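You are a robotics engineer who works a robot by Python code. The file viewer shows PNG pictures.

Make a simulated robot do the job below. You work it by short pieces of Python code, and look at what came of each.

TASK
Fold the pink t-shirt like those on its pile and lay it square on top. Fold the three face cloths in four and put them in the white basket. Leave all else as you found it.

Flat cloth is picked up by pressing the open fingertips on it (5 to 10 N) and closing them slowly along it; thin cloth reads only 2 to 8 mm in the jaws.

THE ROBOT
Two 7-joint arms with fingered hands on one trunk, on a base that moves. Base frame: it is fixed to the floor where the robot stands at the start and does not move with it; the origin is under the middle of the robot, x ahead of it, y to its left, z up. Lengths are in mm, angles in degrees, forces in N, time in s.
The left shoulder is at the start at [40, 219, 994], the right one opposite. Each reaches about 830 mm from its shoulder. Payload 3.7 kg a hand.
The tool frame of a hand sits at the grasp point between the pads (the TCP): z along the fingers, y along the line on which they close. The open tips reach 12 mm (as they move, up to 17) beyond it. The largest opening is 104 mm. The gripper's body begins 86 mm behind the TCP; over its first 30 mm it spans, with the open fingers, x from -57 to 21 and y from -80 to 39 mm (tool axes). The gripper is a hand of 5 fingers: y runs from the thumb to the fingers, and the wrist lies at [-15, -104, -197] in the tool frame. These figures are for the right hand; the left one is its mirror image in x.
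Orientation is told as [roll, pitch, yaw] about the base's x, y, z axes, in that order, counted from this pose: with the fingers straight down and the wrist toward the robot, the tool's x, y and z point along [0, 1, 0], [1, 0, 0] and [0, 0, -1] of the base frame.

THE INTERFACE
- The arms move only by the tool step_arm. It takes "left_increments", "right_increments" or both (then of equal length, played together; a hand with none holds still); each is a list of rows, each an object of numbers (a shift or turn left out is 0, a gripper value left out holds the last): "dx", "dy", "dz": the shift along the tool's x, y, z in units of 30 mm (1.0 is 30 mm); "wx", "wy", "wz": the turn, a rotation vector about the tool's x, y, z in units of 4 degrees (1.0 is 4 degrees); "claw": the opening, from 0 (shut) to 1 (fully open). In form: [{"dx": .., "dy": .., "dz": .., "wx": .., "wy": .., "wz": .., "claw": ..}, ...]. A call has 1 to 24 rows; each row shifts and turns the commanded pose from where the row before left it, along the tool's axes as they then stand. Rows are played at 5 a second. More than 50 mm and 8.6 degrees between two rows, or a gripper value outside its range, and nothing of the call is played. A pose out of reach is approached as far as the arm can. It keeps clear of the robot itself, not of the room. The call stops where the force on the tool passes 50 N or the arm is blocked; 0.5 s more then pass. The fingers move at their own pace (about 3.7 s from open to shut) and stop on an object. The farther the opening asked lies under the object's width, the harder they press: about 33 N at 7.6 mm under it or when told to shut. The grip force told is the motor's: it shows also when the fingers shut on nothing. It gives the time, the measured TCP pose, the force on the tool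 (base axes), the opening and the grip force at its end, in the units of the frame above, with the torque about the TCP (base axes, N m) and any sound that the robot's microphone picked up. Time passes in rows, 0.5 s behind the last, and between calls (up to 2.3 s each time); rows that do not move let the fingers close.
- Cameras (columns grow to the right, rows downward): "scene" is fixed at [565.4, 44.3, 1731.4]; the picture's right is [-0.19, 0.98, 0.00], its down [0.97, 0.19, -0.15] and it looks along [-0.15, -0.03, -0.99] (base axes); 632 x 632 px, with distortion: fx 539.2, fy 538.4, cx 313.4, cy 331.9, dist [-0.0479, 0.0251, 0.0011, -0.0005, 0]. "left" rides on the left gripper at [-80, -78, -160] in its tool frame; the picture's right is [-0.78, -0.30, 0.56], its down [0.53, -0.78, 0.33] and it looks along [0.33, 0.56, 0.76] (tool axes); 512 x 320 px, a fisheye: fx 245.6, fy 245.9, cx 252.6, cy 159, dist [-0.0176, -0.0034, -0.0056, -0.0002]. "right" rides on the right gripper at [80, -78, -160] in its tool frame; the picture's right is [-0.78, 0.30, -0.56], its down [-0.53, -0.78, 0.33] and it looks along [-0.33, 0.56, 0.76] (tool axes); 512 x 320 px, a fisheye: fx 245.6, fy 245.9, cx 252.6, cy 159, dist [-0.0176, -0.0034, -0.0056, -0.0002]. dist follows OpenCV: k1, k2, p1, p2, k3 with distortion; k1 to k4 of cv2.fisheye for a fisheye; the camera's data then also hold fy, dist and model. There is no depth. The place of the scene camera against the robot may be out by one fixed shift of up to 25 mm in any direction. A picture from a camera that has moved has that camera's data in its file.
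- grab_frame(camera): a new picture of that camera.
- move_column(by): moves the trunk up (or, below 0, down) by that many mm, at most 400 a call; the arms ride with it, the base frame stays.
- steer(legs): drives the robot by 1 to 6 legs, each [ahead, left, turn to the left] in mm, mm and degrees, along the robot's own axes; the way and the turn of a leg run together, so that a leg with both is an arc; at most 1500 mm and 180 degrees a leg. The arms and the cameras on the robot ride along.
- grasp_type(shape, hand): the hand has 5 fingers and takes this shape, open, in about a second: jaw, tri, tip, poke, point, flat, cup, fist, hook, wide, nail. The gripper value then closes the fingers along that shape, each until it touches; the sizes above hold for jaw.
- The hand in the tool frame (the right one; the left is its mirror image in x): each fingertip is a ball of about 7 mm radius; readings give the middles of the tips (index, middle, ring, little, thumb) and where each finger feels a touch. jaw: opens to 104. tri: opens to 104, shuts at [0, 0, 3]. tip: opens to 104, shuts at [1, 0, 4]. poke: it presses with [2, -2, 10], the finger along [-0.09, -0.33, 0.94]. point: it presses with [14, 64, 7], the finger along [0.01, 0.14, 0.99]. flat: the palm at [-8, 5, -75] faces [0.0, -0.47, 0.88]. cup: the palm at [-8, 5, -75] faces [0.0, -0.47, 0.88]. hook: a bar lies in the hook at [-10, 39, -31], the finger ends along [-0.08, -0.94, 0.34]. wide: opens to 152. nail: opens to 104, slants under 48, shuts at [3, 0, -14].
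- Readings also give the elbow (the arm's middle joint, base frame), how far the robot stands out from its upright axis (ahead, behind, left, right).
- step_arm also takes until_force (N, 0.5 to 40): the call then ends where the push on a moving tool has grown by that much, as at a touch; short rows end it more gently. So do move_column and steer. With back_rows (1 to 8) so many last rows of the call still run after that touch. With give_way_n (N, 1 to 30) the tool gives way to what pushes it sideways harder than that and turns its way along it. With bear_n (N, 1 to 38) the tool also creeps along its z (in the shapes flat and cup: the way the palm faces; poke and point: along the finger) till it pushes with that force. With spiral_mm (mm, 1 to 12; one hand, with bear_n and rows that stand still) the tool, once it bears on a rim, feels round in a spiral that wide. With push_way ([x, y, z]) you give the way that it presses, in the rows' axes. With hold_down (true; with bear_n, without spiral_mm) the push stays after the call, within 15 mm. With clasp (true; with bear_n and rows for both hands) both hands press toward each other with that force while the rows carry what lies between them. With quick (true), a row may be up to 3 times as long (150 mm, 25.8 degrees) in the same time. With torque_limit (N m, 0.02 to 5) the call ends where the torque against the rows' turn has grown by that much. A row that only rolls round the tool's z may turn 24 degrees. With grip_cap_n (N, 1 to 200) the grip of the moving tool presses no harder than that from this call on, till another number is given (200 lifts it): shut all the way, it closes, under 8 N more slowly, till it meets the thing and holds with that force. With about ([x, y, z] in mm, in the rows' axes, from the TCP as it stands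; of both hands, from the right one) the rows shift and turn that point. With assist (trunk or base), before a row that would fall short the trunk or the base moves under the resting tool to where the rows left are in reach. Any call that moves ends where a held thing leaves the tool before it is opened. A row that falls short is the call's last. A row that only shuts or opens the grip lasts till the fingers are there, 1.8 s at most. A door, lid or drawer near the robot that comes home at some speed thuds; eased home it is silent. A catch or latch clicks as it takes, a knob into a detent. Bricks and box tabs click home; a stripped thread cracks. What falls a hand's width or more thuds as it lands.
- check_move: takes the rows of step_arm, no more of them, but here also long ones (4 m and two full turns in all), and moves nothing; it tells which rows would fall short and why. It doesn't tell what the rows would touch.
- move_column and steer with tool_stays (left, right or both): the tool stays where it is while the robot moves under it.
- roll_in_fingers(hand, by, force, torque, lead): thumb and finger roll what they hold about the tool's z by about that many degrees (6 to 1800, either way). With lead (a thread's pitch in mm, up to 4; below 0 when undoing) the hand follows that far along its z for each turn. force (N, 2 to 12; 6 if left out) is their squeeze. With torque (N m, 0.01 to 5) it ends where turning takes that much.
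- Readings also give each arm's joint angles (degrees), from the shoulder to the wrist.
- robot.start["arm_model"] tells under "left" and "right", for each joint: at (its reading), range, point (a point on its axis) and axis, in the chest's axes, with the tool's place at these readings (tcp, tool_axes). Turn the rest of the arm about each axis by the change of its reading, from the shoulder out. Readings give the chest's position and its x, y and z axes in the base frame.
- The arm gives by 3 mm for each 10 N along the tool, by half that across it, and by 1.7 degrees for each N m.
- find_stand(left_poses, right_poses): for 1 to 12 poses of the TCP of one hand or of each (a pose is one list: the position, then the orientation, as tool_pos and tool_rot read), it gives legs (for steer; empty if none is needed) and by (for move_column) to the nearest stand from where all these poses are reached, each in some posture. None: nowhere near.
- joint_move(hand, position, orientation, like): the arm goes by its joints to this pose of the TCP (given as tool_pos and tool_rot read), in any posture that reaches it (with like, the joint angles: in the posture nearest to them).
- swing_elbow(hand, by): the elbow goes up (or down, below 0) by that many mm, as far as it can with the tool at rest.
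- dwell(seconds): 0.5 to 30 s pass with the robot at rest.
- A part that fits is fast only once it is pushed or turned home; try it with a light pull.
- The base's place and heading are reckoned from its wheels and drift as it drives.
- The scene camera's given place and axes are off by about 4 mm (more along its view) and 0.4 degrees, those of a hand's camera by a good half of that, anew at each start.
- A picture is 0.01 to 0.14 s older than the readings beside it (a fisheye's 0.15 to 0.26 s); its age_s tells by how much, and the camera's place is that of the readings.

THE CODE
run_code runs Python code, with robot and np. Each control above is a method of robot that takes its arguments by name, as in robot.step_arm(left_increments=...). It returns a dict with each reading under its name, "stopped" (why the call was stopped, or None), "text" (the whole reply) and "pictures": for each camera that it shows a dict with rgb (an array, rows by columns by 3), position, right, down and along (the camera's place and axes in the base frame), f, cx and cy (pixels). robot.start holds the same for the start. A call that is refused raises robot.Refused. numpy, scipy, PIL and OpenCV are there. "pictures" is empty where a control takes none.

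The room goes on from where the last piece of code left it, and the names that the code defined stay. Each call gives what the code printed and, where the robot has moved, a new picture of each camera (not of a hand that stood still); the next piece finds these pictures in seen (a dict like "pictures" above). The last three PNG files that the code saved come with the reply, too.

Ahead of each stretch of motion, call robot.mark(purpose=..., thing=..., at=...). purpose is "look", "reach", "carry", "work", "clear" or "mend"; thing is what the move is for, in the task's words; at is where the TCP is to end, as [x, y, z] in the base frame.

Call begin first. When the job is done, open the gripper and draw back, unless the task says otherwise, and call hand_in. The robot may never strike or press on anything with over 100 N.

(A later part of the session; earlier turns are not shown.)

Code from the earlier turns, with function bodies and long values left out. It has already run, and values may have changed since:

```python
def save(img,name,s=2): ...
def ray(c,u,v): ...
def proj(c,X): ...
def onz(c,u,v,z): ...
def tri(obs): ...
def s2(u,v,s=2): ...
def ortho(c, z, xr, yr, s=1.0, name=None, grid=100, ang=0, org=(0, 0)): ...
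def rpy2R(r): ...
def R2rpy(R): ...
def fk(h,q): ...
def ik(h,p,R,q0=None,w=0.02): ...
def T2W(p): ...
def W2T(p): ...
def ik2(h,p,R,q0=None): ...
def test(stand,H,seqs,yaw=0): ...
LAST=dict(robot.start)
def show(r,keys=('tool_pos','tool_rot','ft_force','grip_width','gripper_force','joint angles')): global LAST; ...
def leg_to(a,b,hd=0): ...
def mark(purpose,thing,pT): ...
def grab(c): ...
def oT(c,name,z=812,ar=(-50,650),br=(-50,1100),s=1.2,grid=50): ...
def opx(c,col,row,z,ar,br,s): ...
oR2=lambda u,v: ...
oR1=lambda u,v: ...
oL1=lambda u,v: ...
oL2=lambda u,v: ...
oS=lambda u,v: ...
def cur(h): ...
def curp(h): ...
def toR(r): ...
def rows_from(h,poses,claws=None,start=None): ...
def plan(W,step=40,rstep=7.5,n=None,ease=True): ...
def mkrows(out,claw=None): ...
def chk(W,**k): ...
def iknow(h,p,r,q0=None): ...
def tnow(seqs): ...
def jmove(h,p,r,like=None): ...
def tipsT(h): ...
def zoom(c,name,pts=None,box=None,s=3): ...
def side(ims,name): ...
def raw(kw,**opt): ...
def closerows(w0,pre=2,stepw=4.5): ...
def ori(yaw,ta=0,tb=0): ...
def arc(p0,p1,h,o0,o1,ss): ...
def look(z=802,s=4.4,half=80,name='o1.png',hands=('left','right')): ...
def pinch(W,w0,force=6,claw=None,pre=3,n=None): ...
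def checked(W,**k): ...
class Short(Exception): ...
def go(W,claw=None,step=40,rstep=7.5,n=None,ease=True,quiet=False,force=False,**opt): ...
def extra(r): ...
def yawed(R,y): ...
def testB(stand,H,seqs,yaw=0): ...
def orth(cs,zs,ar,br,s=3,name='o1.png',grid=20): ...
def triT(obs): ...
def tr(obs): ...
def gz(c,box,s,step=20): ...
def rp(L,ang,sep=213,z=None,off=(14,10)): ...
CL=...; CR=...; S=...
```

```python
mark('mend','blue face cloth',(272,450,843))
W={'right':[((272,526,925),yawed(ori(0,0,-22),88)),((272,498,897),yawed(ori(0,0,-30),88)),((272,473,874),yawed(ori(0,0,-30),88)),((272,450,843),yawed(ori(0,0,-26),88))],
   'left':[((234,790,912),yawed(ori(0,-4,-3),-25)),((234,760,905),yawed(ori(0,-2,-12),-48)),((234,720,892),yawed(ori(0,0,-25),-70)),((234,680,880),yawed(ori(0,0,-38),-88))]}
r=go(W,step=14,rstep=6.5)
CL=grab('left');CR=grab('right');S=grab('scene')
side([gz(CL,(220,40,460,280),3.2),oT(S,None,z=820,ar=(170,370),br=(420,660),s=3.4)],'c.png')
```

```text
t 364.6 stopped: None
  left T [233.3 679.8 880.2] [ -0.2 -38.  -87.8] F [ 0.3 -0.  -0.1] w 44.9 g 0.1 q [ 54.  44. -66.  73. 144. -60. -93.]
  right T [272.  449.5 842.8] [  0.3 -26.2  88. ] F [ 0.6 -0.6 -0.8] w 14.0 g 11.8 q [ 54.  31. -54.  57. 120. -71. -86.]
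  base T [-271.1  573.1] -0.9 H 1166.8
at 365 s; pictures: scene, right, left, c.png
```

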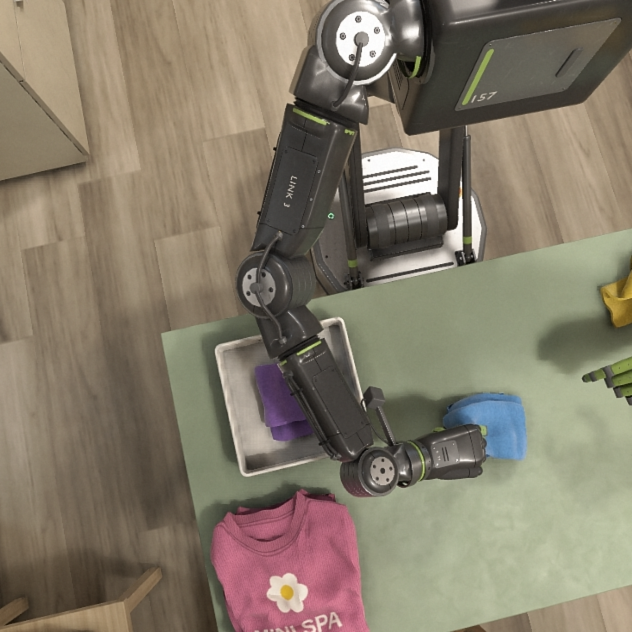

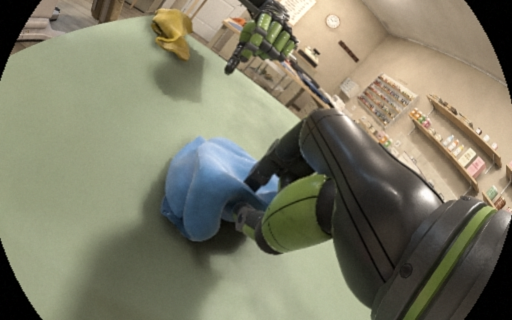

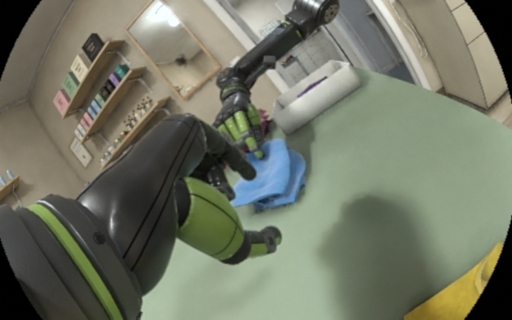

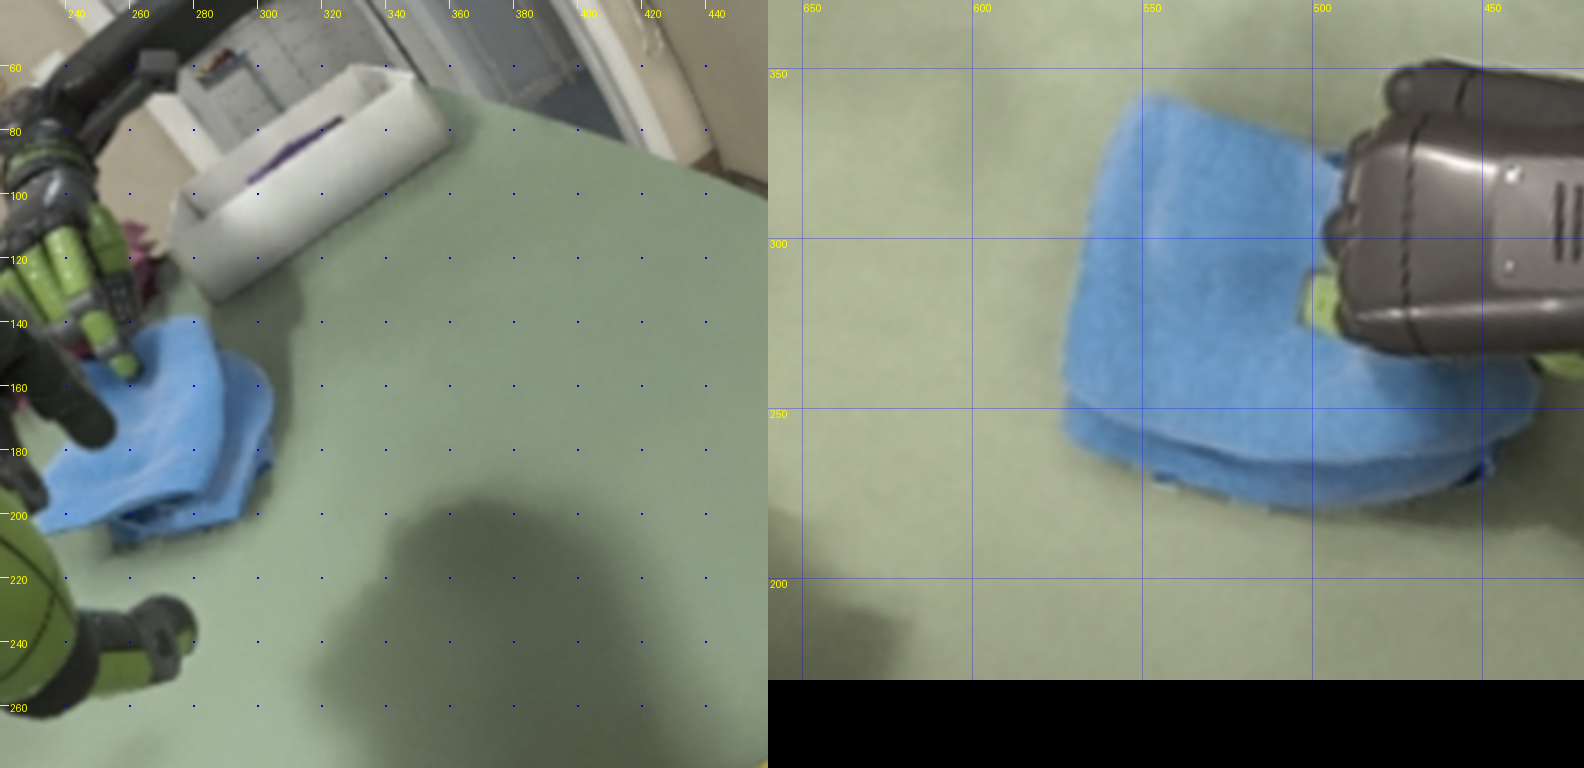

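```python
side([gz(CL,(220,130,320,220),8,10),gz(CR,(150,125,290,255),5.5,10)],'c.png')
print(tipsT('left').round(0), W2T(CL['position']))
orth([CL],[808,822],(190,370),(480,640),s=3,grid=10)
```

```text
[[234. 655. 894.]
 [240. 712. 914.]
 [257. 721. 920.]
 [267. 726. 923.]
 [233. 702. 859.]] [147.69049552 836.26451409 958.6       ]
at 365 s; pictures: c.png, o1.png
```

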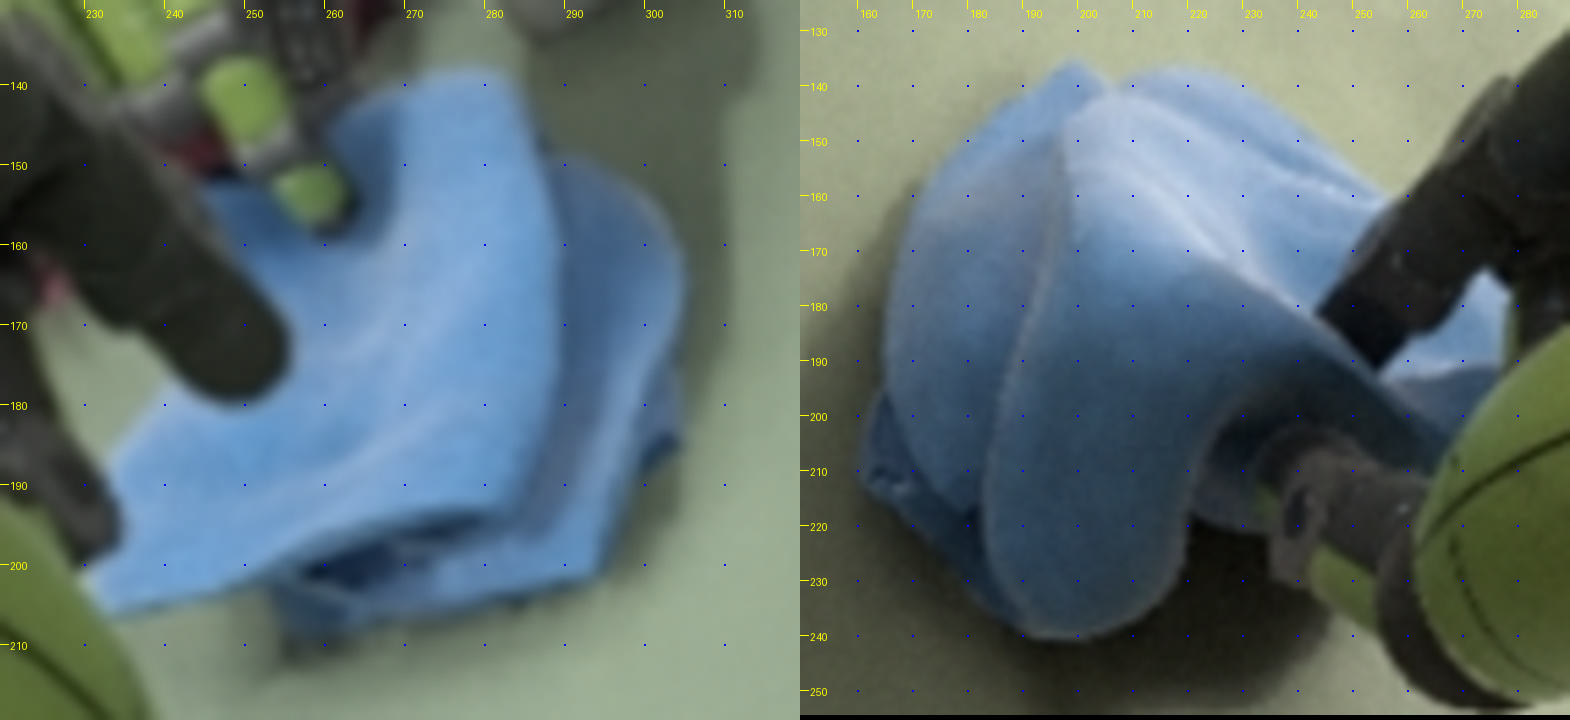

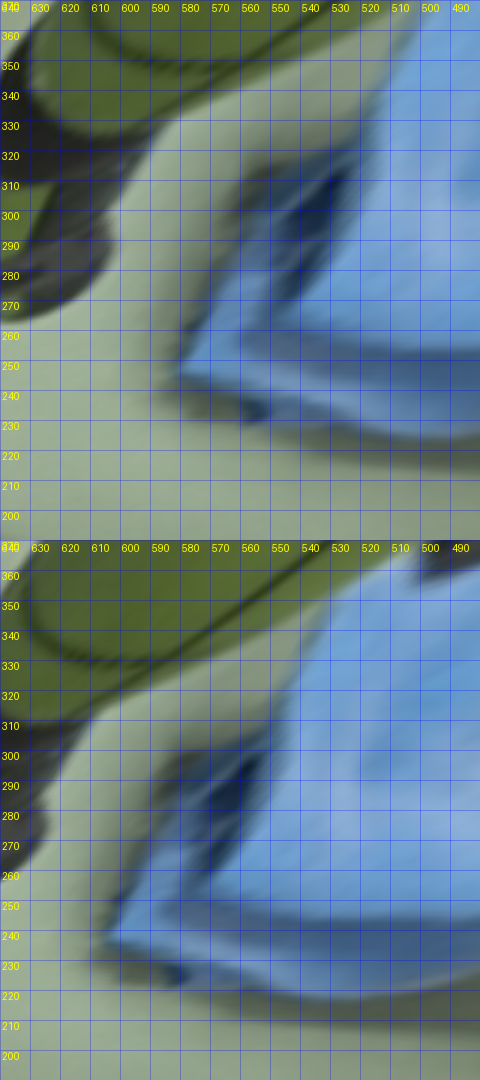

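```python
u,v=proj(S,T2W((343,550,820)))
print(tr([(CL,(231,207)),(S,(u,v))]))
u,v=proj(S,T2W((241,573,820)))
print(tr([(CL,(294,201)),(S,(u,v))]))
u,v=proj(S,T2W((255,573,820)))
print(tr([(CL,(282,194)),(S,(u,v))]))
r=go({'left':[((315,620,862),yawed(ori(0,0,-32),-95))]},step=25,claw=34)
CL2=CL; CL=grab('left'); S=grab('scene')
side([gz(CL,(200,100,380,280),4.4,10),oT(S,None,z=820,ar=(170,400),br=(420,700),s=2.8)],'c.png')
```

```text
(array([342. , 546.6, 830.9]), [0.9, 0.9])
(array([243.9, 578.6, 807.3]), [2.3, 2.3])
(array([255.1, 572.5, 821.6]), [0.2, 0.2])
t 366.9 stopped: None
  left T [315.1 620.7 861.3] [  0.5 -31.9 -95.4] F [ 0.4 -0.1 -0.3] w 35.2 g 0.0 q [  66.   15.  -66.   28.  135.  -79. -100.]
  right T [272.2 448.9 842.7] [  0.3 -26.2  88. ] F [ 0.5 -0.6 -0.8] w 14.0 g 12.5 q [ 54.  31. -54.  58. 120. -71. -86.]
  base T [-271.1  573.1] -0.9 H 1165.7
at 367 s; pictures: scene, left, c.png
```

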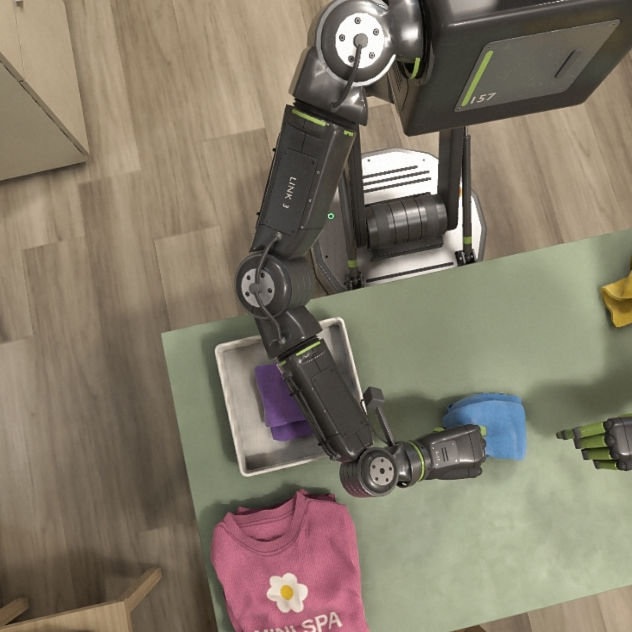

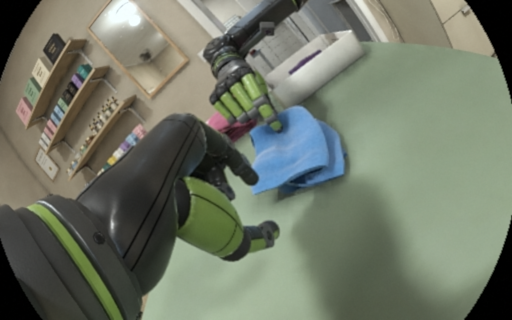

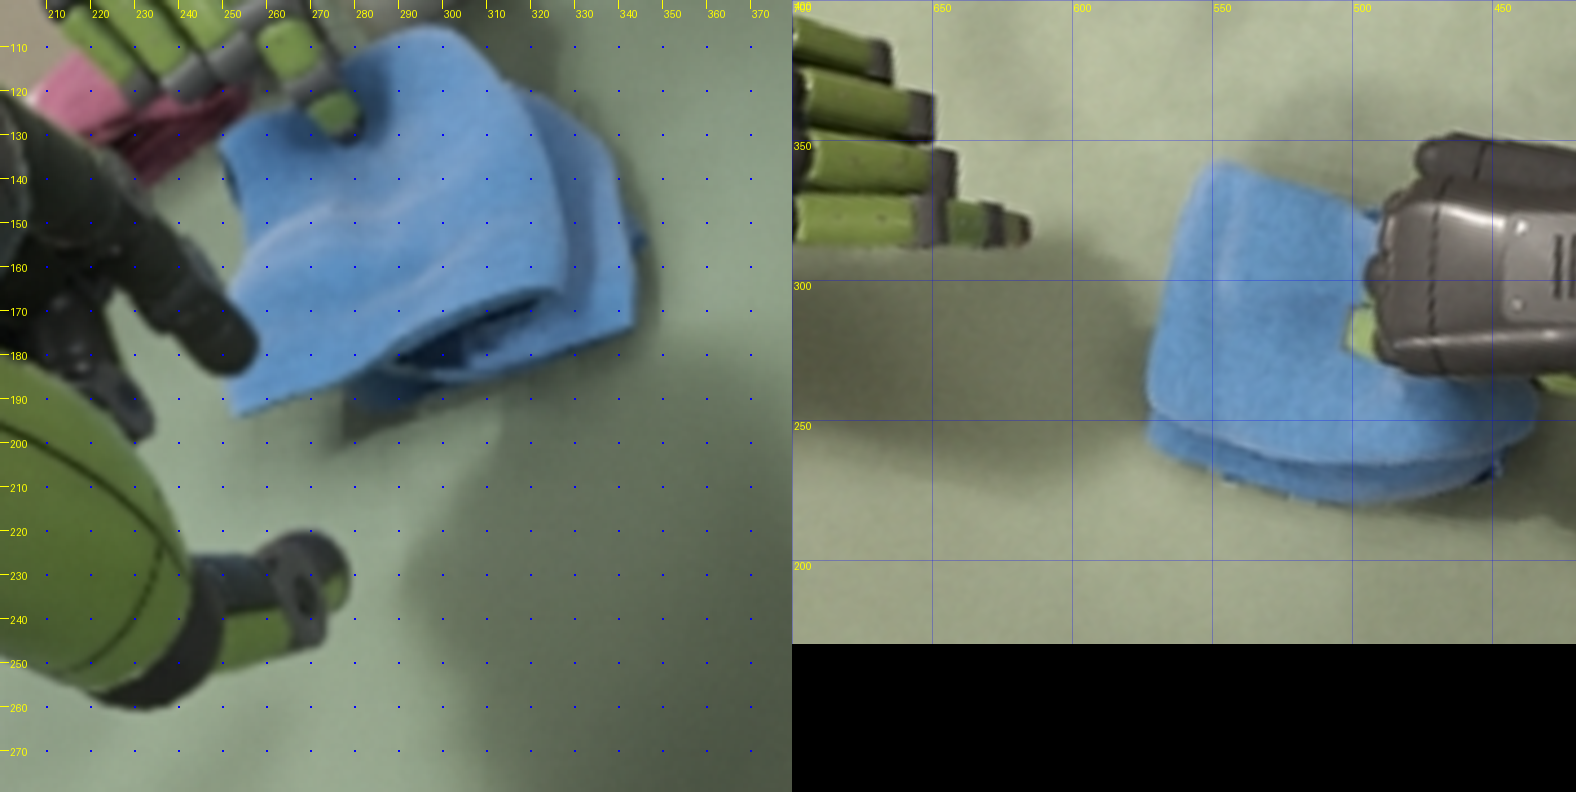

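```python
Rl=yawed(ori(0,0,-32),-78)
r=go({'left':[((320,565,838),Rl),((332,519,836),Rl)]},step=14,until_force=5)
CL=grab('left'); S=grab('scene')
side([gz(CL,(200,100,380,280),4.4,10),oT(S,None,z=820,ar=(170,400),br=(420,700),s=2.8)],'c.png')
```

```text
t 372.5 stopped: None
  left T [332.3 518.4 836.9] [ -0.4 -31.7 -78.1] F [ 0.   0.  -0.2] w 35.2 g 0.0 q [ 60.  12. -68.  44. 130. -48. -85.]
  right T [272.4 448.6 842.5] [  0.3 -26.3  88. ] F [ 0.6 -0.7 -0.8] w 14.3 g 11.7 q [ 54.  31. -54.  58. 120. -71. -86.]
  base T [-271.1  573.1] -0.9 H 1165.9
at 372 s; pictures: scene, left, c.png
```

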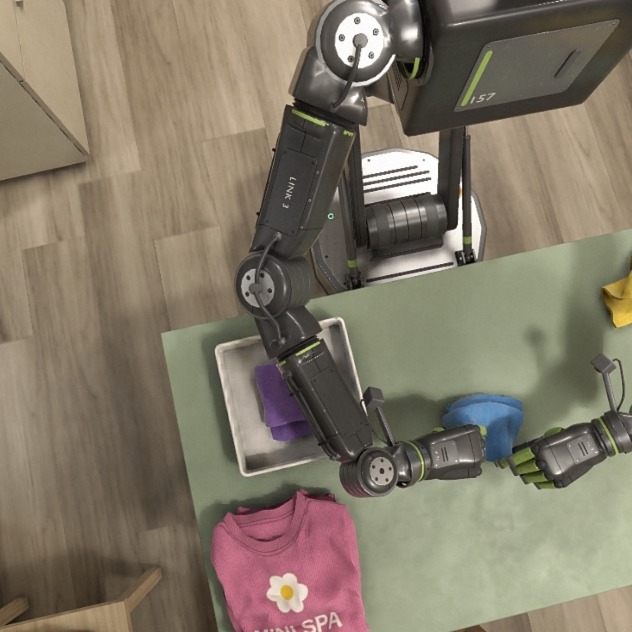

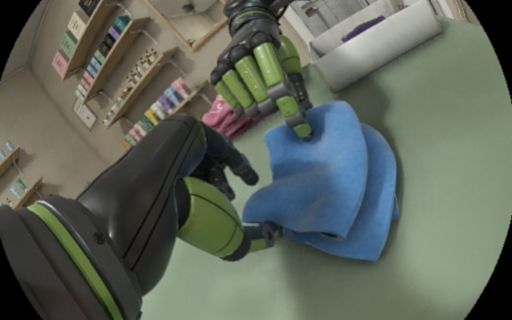

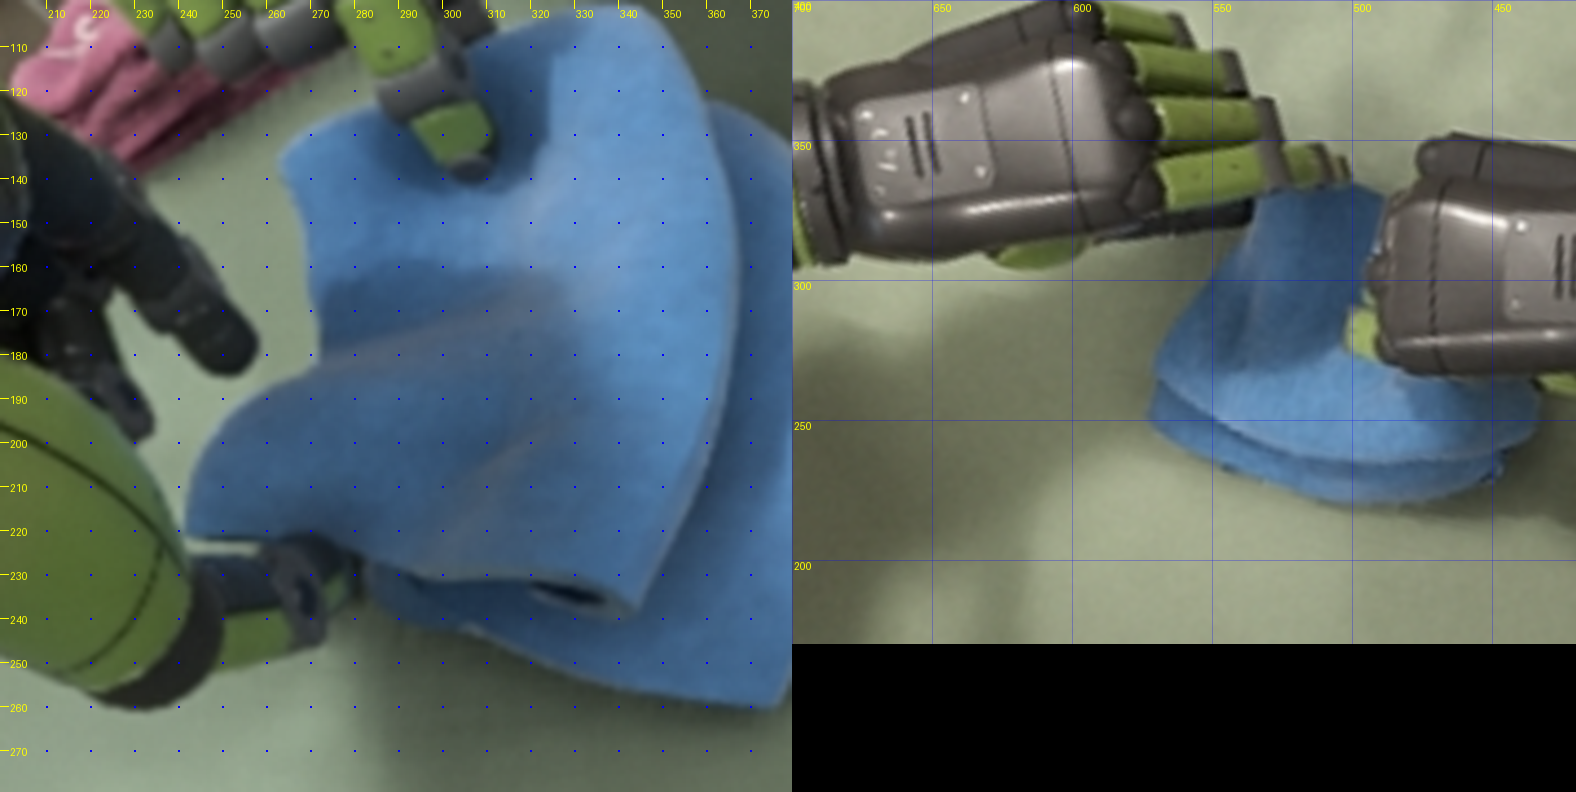

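```python
r=raw({'left_increments':closerows(35,pre=0,stepw=7)})
CL=grab('left'); S=grab('scene')
side([gz(CL,(200,100,400,280),4.2,10),oT(S,None,z=820,ar=(170,400),br=(420,700),s=2.8)],'c.png')
```

```text
t 374.6 stopped: None
  left T [331.7 518.2 836.4] [ -0.4 -31.7 -78.1] F [ 0.4  0.1 -0.2] w 10.7 g 12.5 q [ 60.  12. -68.  44. 130. -48. -85.]
  right T [272.4 448.6 842.5] [  0.3 -26.3  88. ] F [ 0.7 -0.5 -0.8] w 14.3 g 12.2 q [ 54.  31. -54.  58. 120. -71. -86.]
  base T [-271.1  573.1] -0.9 H 1165.9
at 375 s; pictures: scene, left, c.png
```

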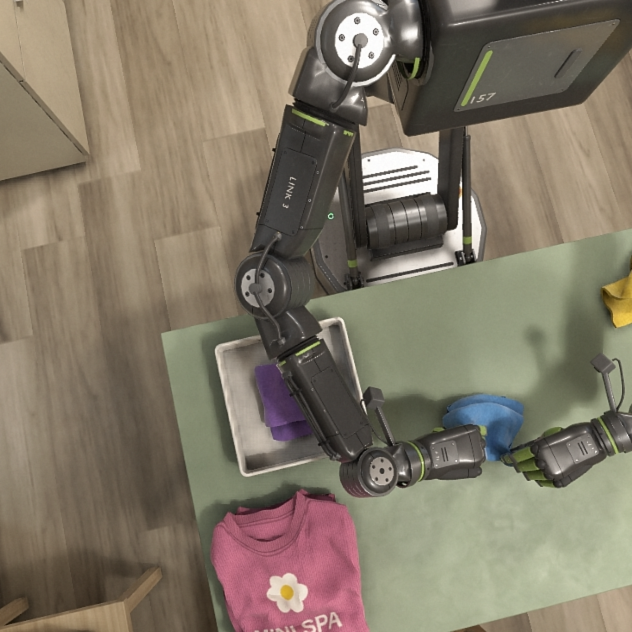

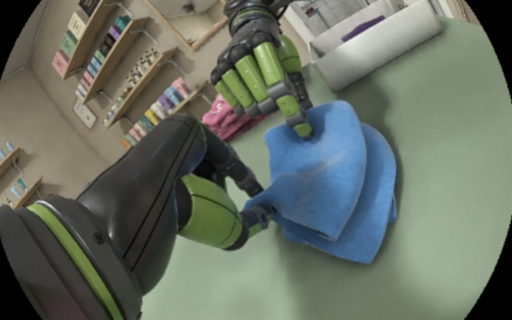

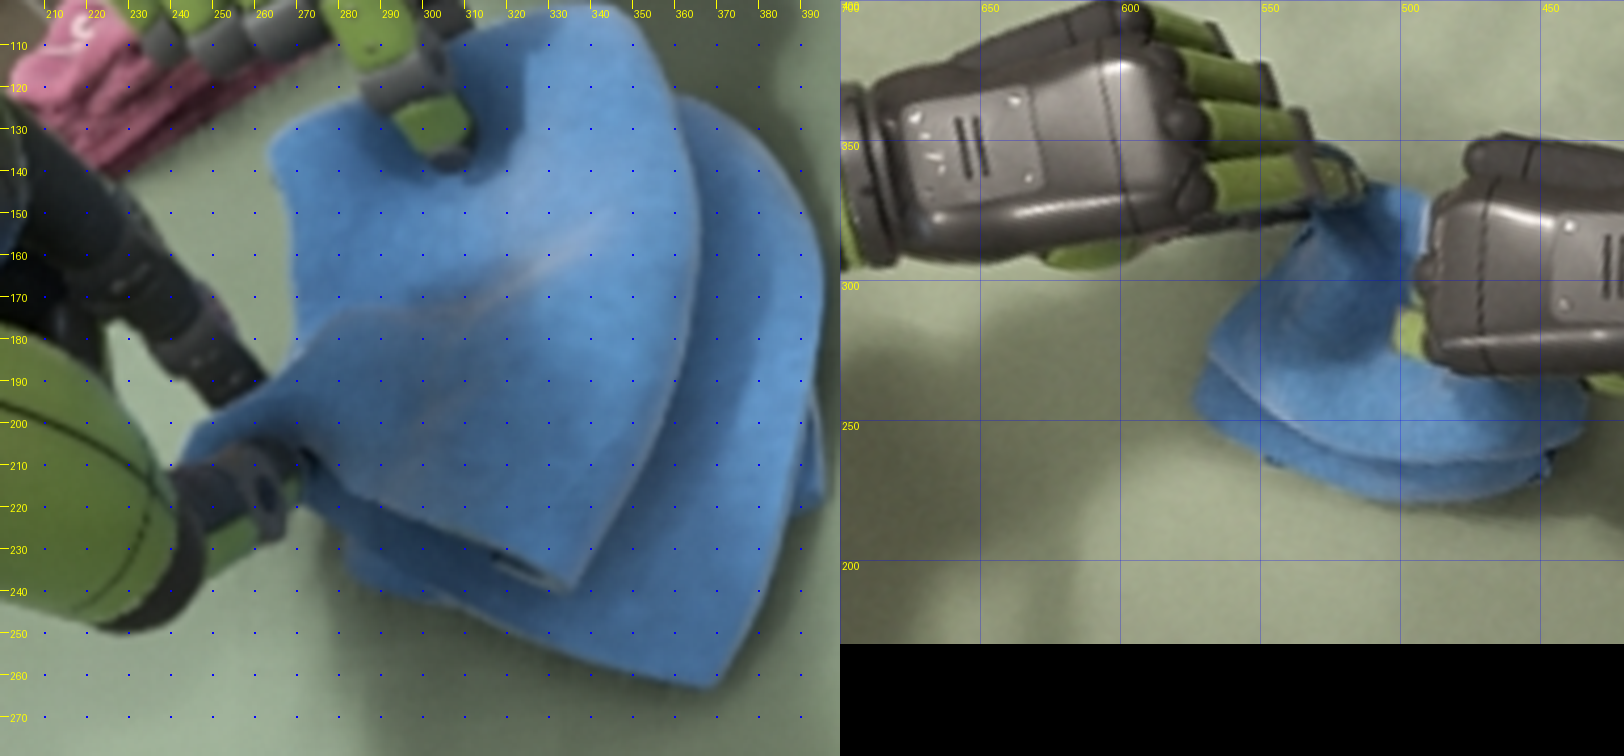

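```python
W={'right':[((270,450,885),yawed(ori(0,0,-20),88)),((265,455,935),yawed(ori(0,0,-14),88))],
   'left':[((322,540,890),yawed(ori(0,0,-38),-82)),((305,558,955),yawed(ori(0,0,-45),-88))]}
r=go(W,step=14)
CL=grab('left');CR=grab('right');S=grab('scene')
side([gz(CL,(200,100,420,320),3.4),gz(CR,(120,100,340,320),3.4)],'c.png')
```

```text
t 377.5 stopped: None
  left T [304.9 557.7 954.6] [  0.5 -45.  -88.3] F [ 0.2 -2.4 -1. ] w 9.6 g 12.0 q [ 62.  23. -61.  57. 141. -60. -86.]
  right T [265.2 456.2 935.8] [ -0.3 -13.8  88.2] F [ 0.8  1.7 -0.2] w 10.8 g 11.7 q [ 66.  36. -60.  74. 111. -71. -62.]
  base T [-271.1  573.1] -0.9 H 1165.6
at 378 s; pictures: scene, right, left, c.png
```

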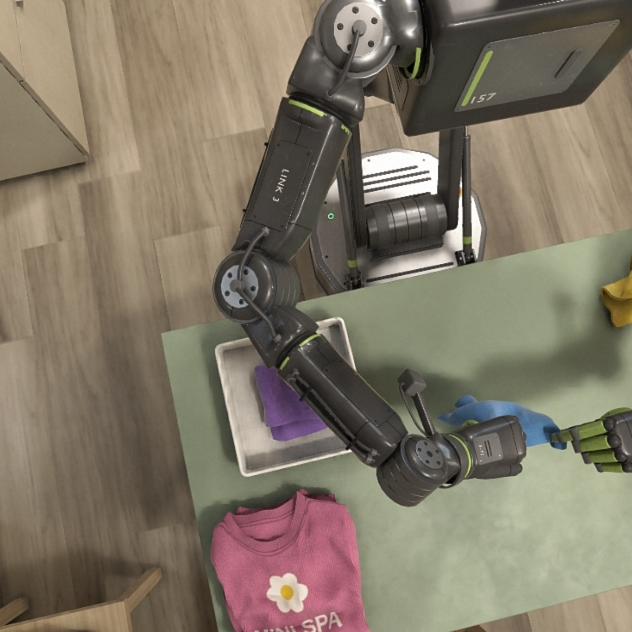

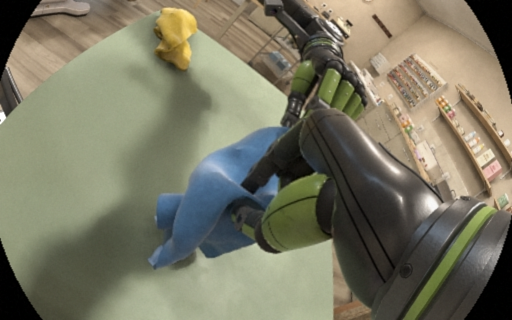

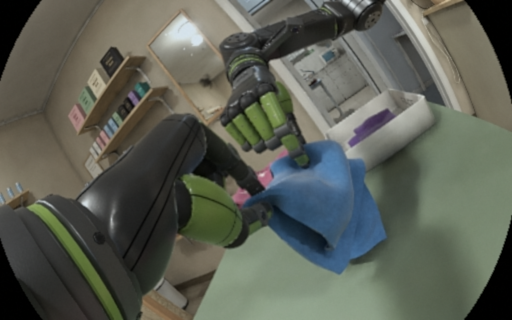

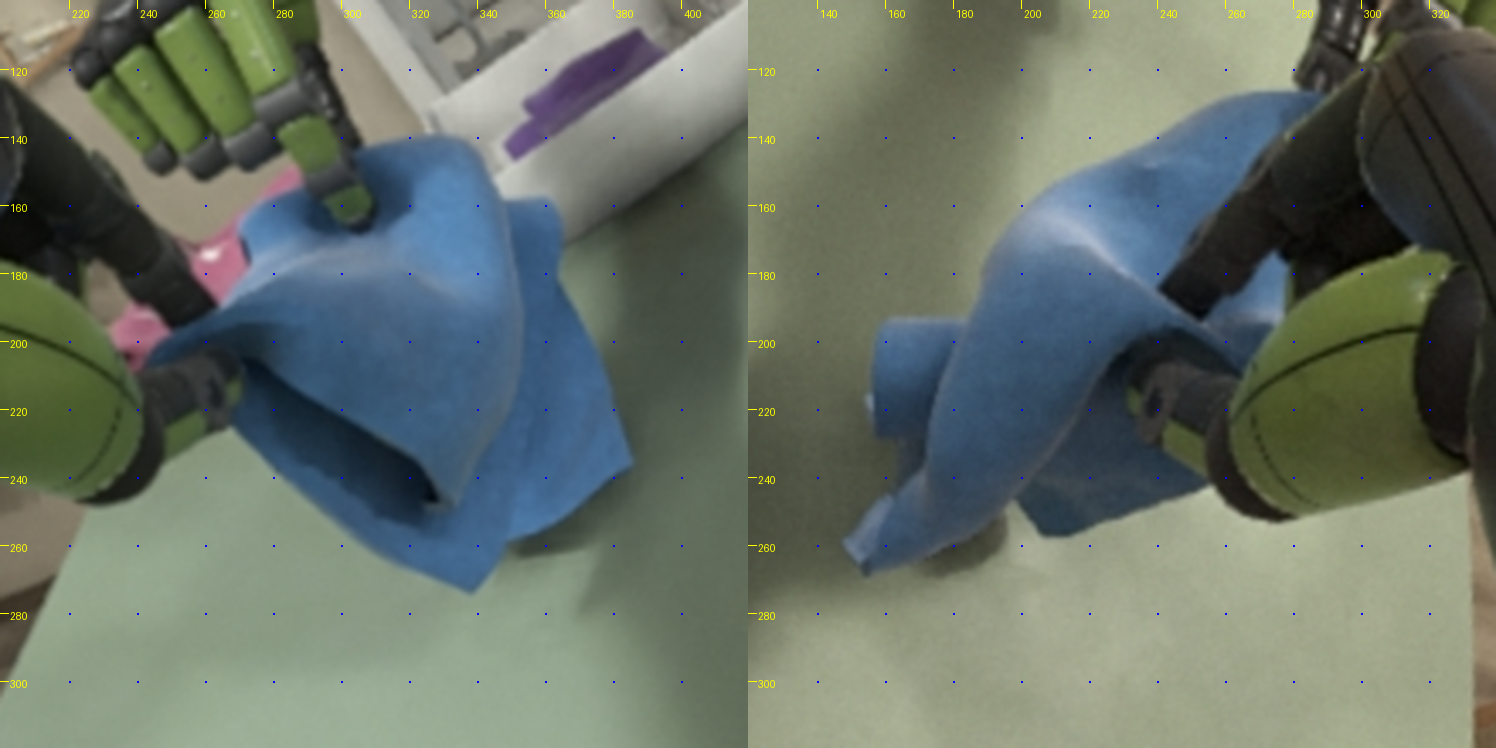

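```python
W={'right':[((264,490,912),yawed(ori(0,0,-10),88)),((262,545,870),yawed(ori(0,0,-8),88)),((262,585,828),yawed(ori(0,0,-6),88))],
   'left':[((307,584,925),yawed(ori(0,0,-45),-88)),((312,640,878),yawed(ori(0,0,-42),-86)),((315,684,842),yawed(ori(0,0,-36),-84))]}
r=go(W,step=16)
CL=grab('left');CR=grab('right');S=grab('scene')
side([gz(CL,(200,100,420,320),3.4),gz(CR,(100,100,340,320),3.4)],'c.png')
oT(S,'o1.png',z=808,ar=(150,400),br=(400,760),s=2.8);
```

```text
t 380.6 stopped: None
  left T [313.9 685.2 841.3] [ -0.1 -36.4 -83.9] F [-0.6 -2.4 -0.9] w 9.9 g 11.9 q [ 56.  26. -56.  41. 134. -72. -98.]
  right T [260.7 586.  828. ] [ 0.3 -6.1 88.1] F [1.3 1.8 0.4] w 10.7 g 12.0 q [ 63.  17. -71.  65.  97. -60. -55.]
  base T [-271.1  573.1] -0.9 H 1167.3
at 381 s; pictures: scene, right, left, c.png, o1.png
```

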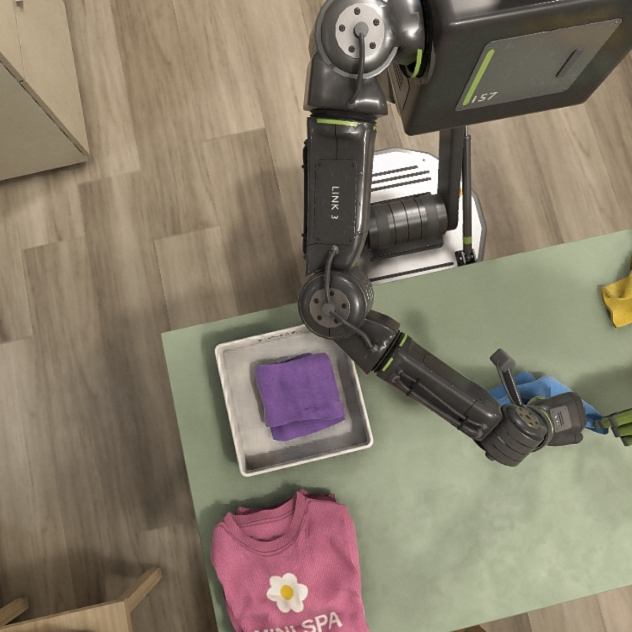

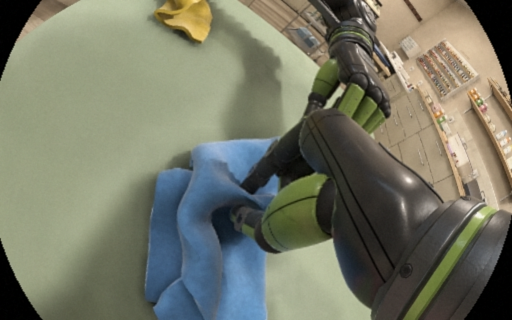

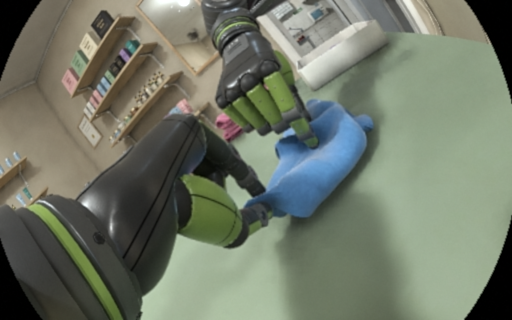

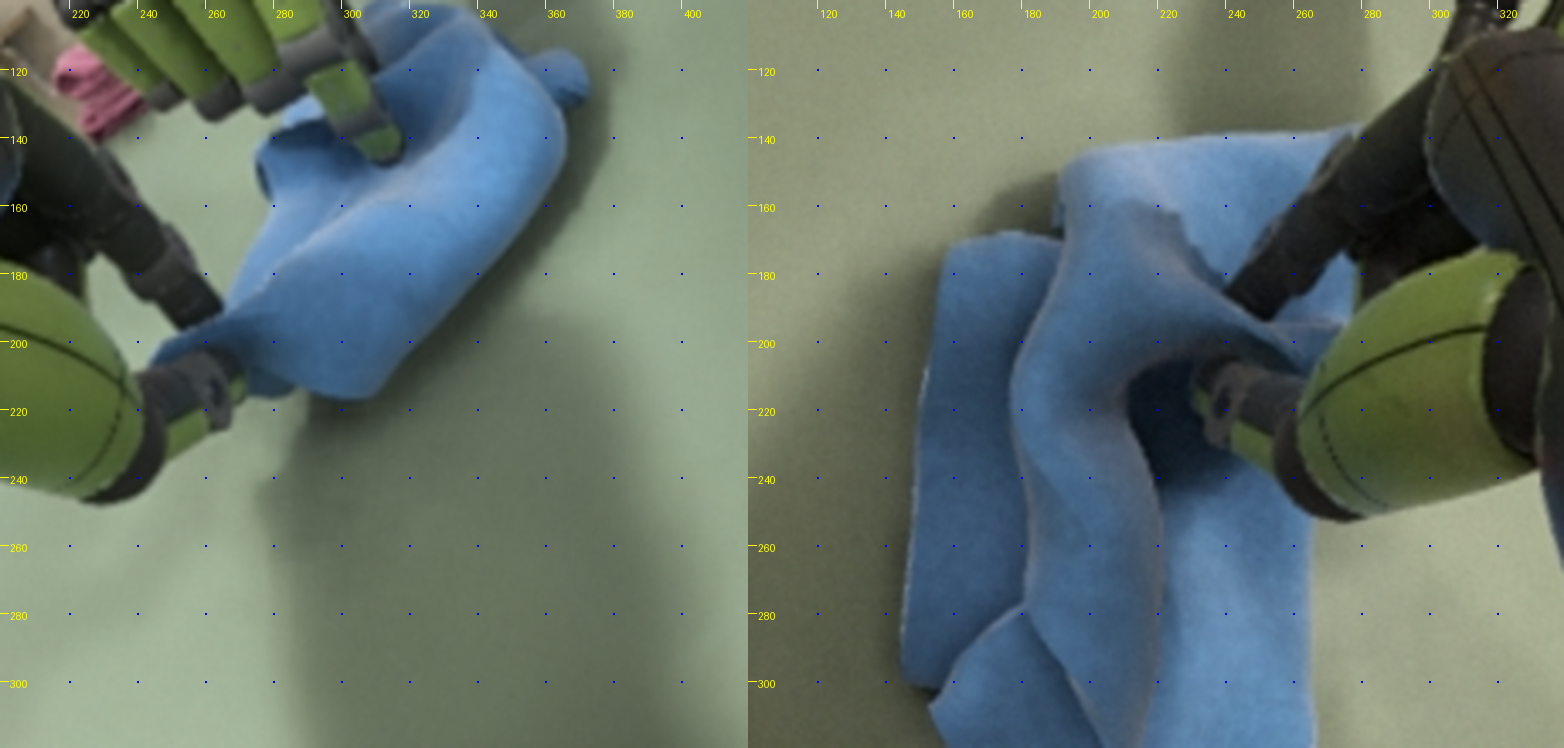

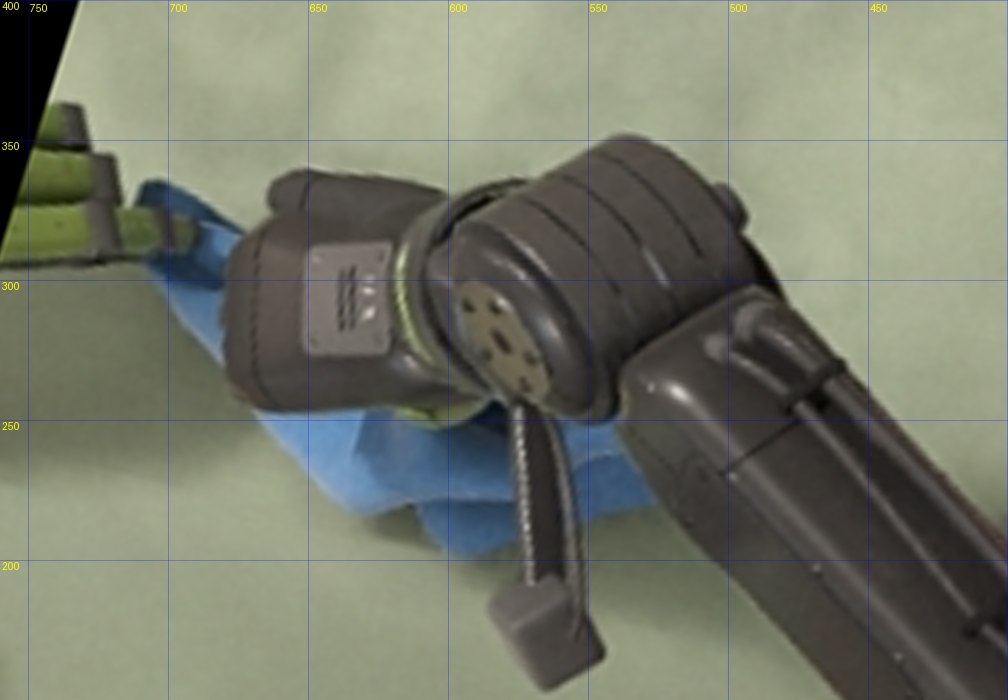

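```python
r=go({'right':[((260,586,836),yawed(ori(0,0,-6),88))]},claw=42,n=3,quiet=True)
r=go({'right':[((262,570,885),yawed(ori(0,2,-4),75)),((275,490,880),yawed(ori(0,6,0),30)),((280,455,865),yawed(ori(0,8,0),0))]},step=30)
CL=grab('left');CR=grab('right');S=grab('scene')
side([gz(CL,(200,60,420,280),3.4),gz(CR,(20,40,320,320),2.7)],'c.png')
orth([CR,S],[808],(150,400),(420,740),s=2.4)
```

```text
t 384.6 stopped: None
  left T [314.3 685.5 842. ] [ -0.1 -36.3 -83.9] F [ 0.3 -0.1 -0.4] w 10.0 g 12.3 q [ 56.  27. -56.  41. 134. -72. -98.]
  right T [280.3 455.  865.6] [ 8.1 -0.1 -0.2] F [ 0.3 -0.  -0.1] w 43.2 g 0.0 q [ 64.  38. -75. 100.  40. -68.  67.]
  base T [-271.1  573.1] -0.9 H 1165.9
at 385 s; pictures: scene, right, c.png, o1.png
```

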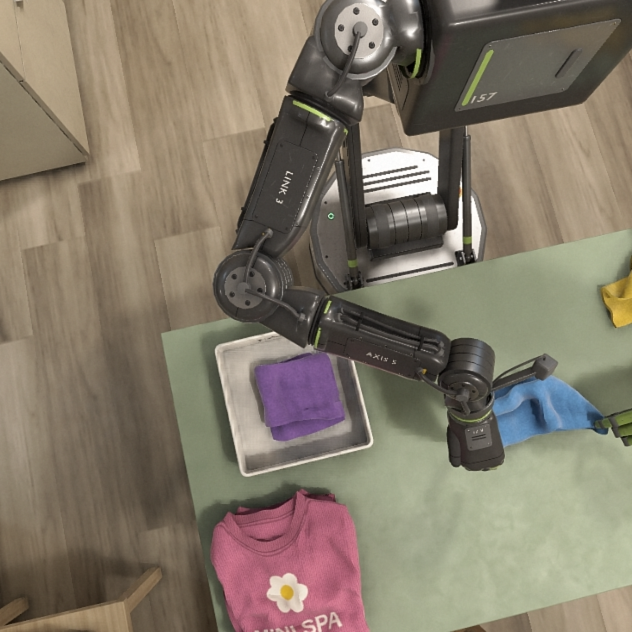

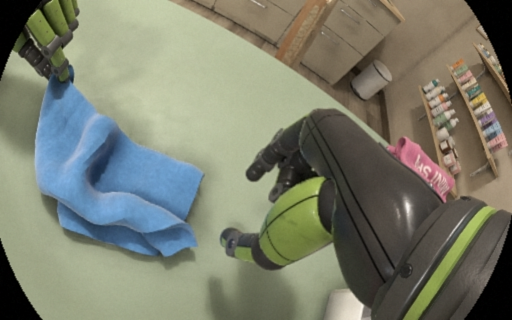

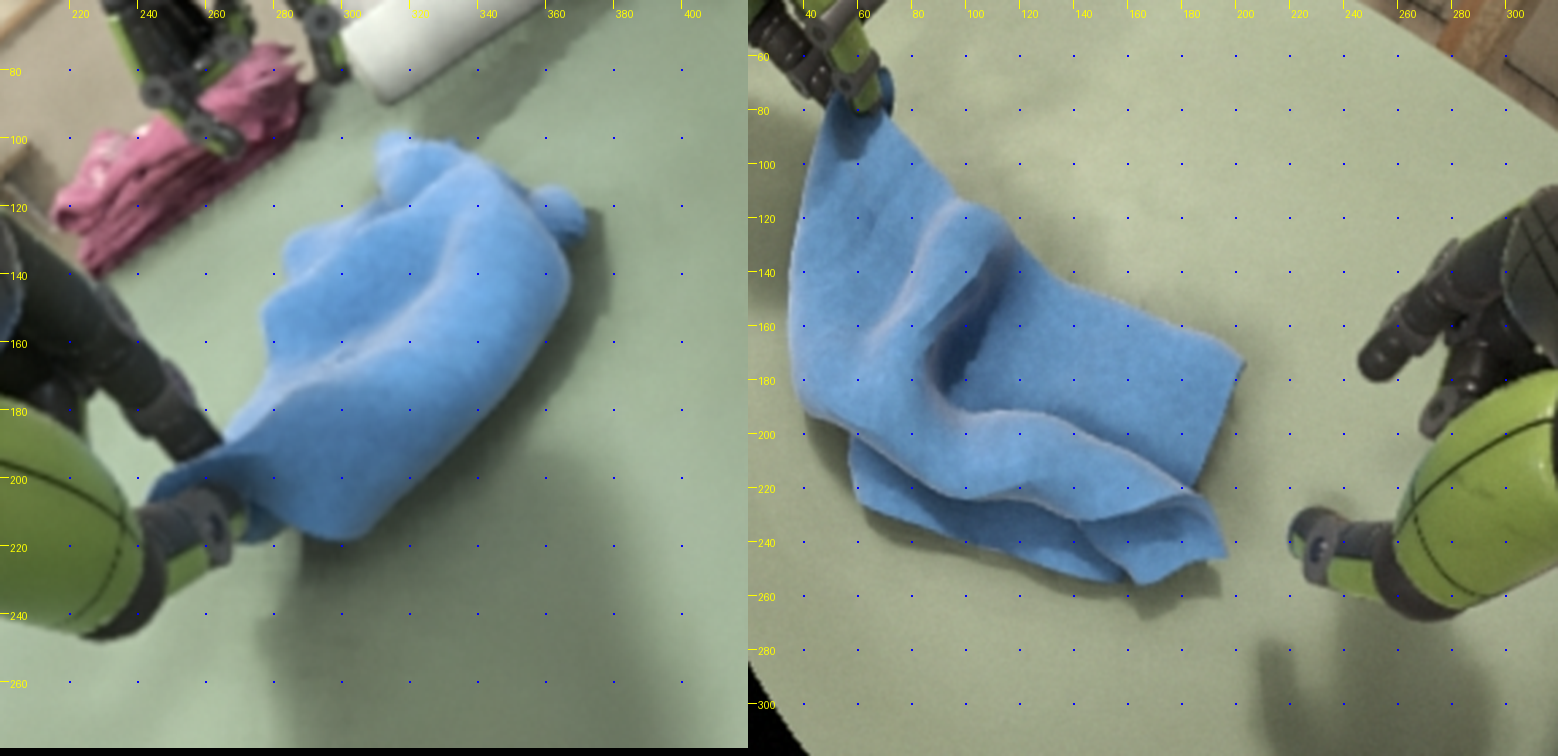

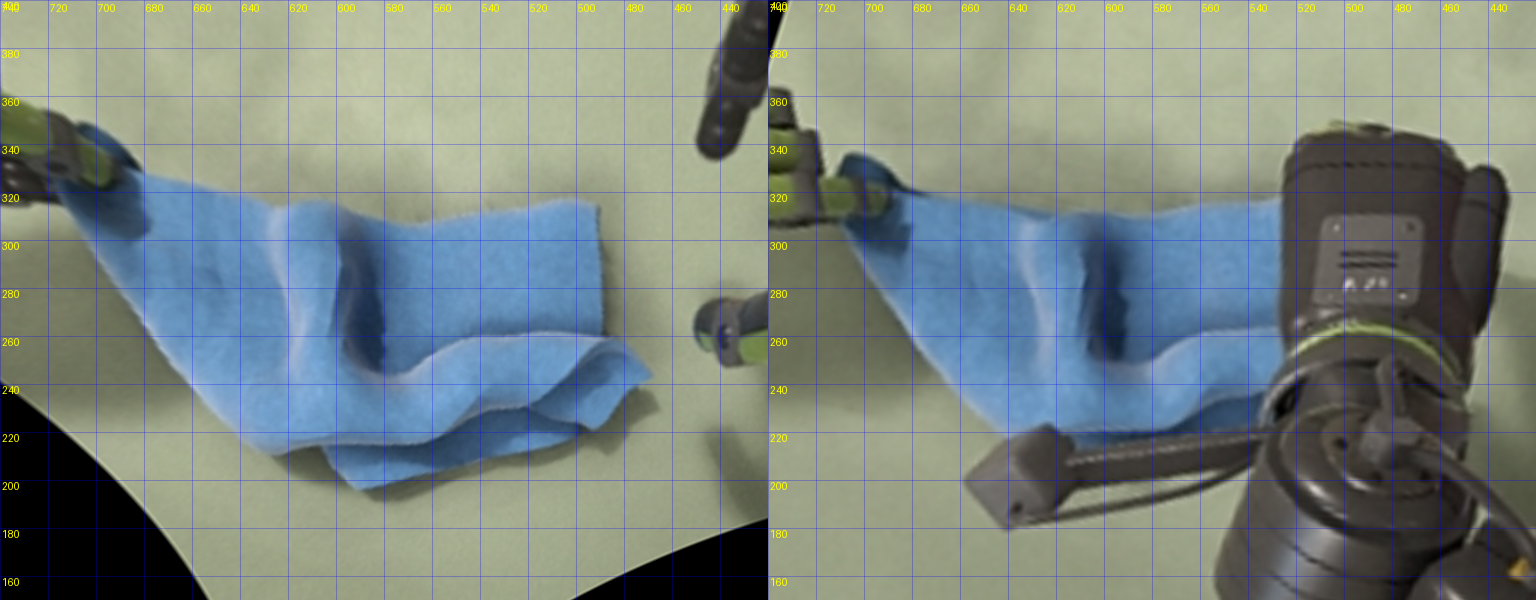

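```python
r=go({'right':[((296,497,845),ori(-3,8,0)),((297,501,818),ori(-3,8,0))]},step=16,claw=35,quiet=True)
r=raw({'right_increments':closerows(35,pre=3,stepw=4.5)},bear_n=8)
CR=grab('right'); gz(CR,(60,60,340,320),3).save('c.png')
```

```text
t 389.3 stopped: None
  left T [313.9 685.4 842.4] [ -0.1 -36.4 -83.9] F [ 0.4 -0.2 -0.4] w 10.0 g 12.1 q [ 56.  26. -56.  40. 134. -72. -98.]
  right T [296.6 504.  807.4] [ 8.   0.4 -2.9] F [-1.2 -0.7  7.6] w 13.7 g 12.1 q [ 61.  26. -78.  88.  33. -65.  72.]
  base T [-271.1  573.2] -0.9 H 1165.8
at 389 s; pictures: scene, right, c.png
```

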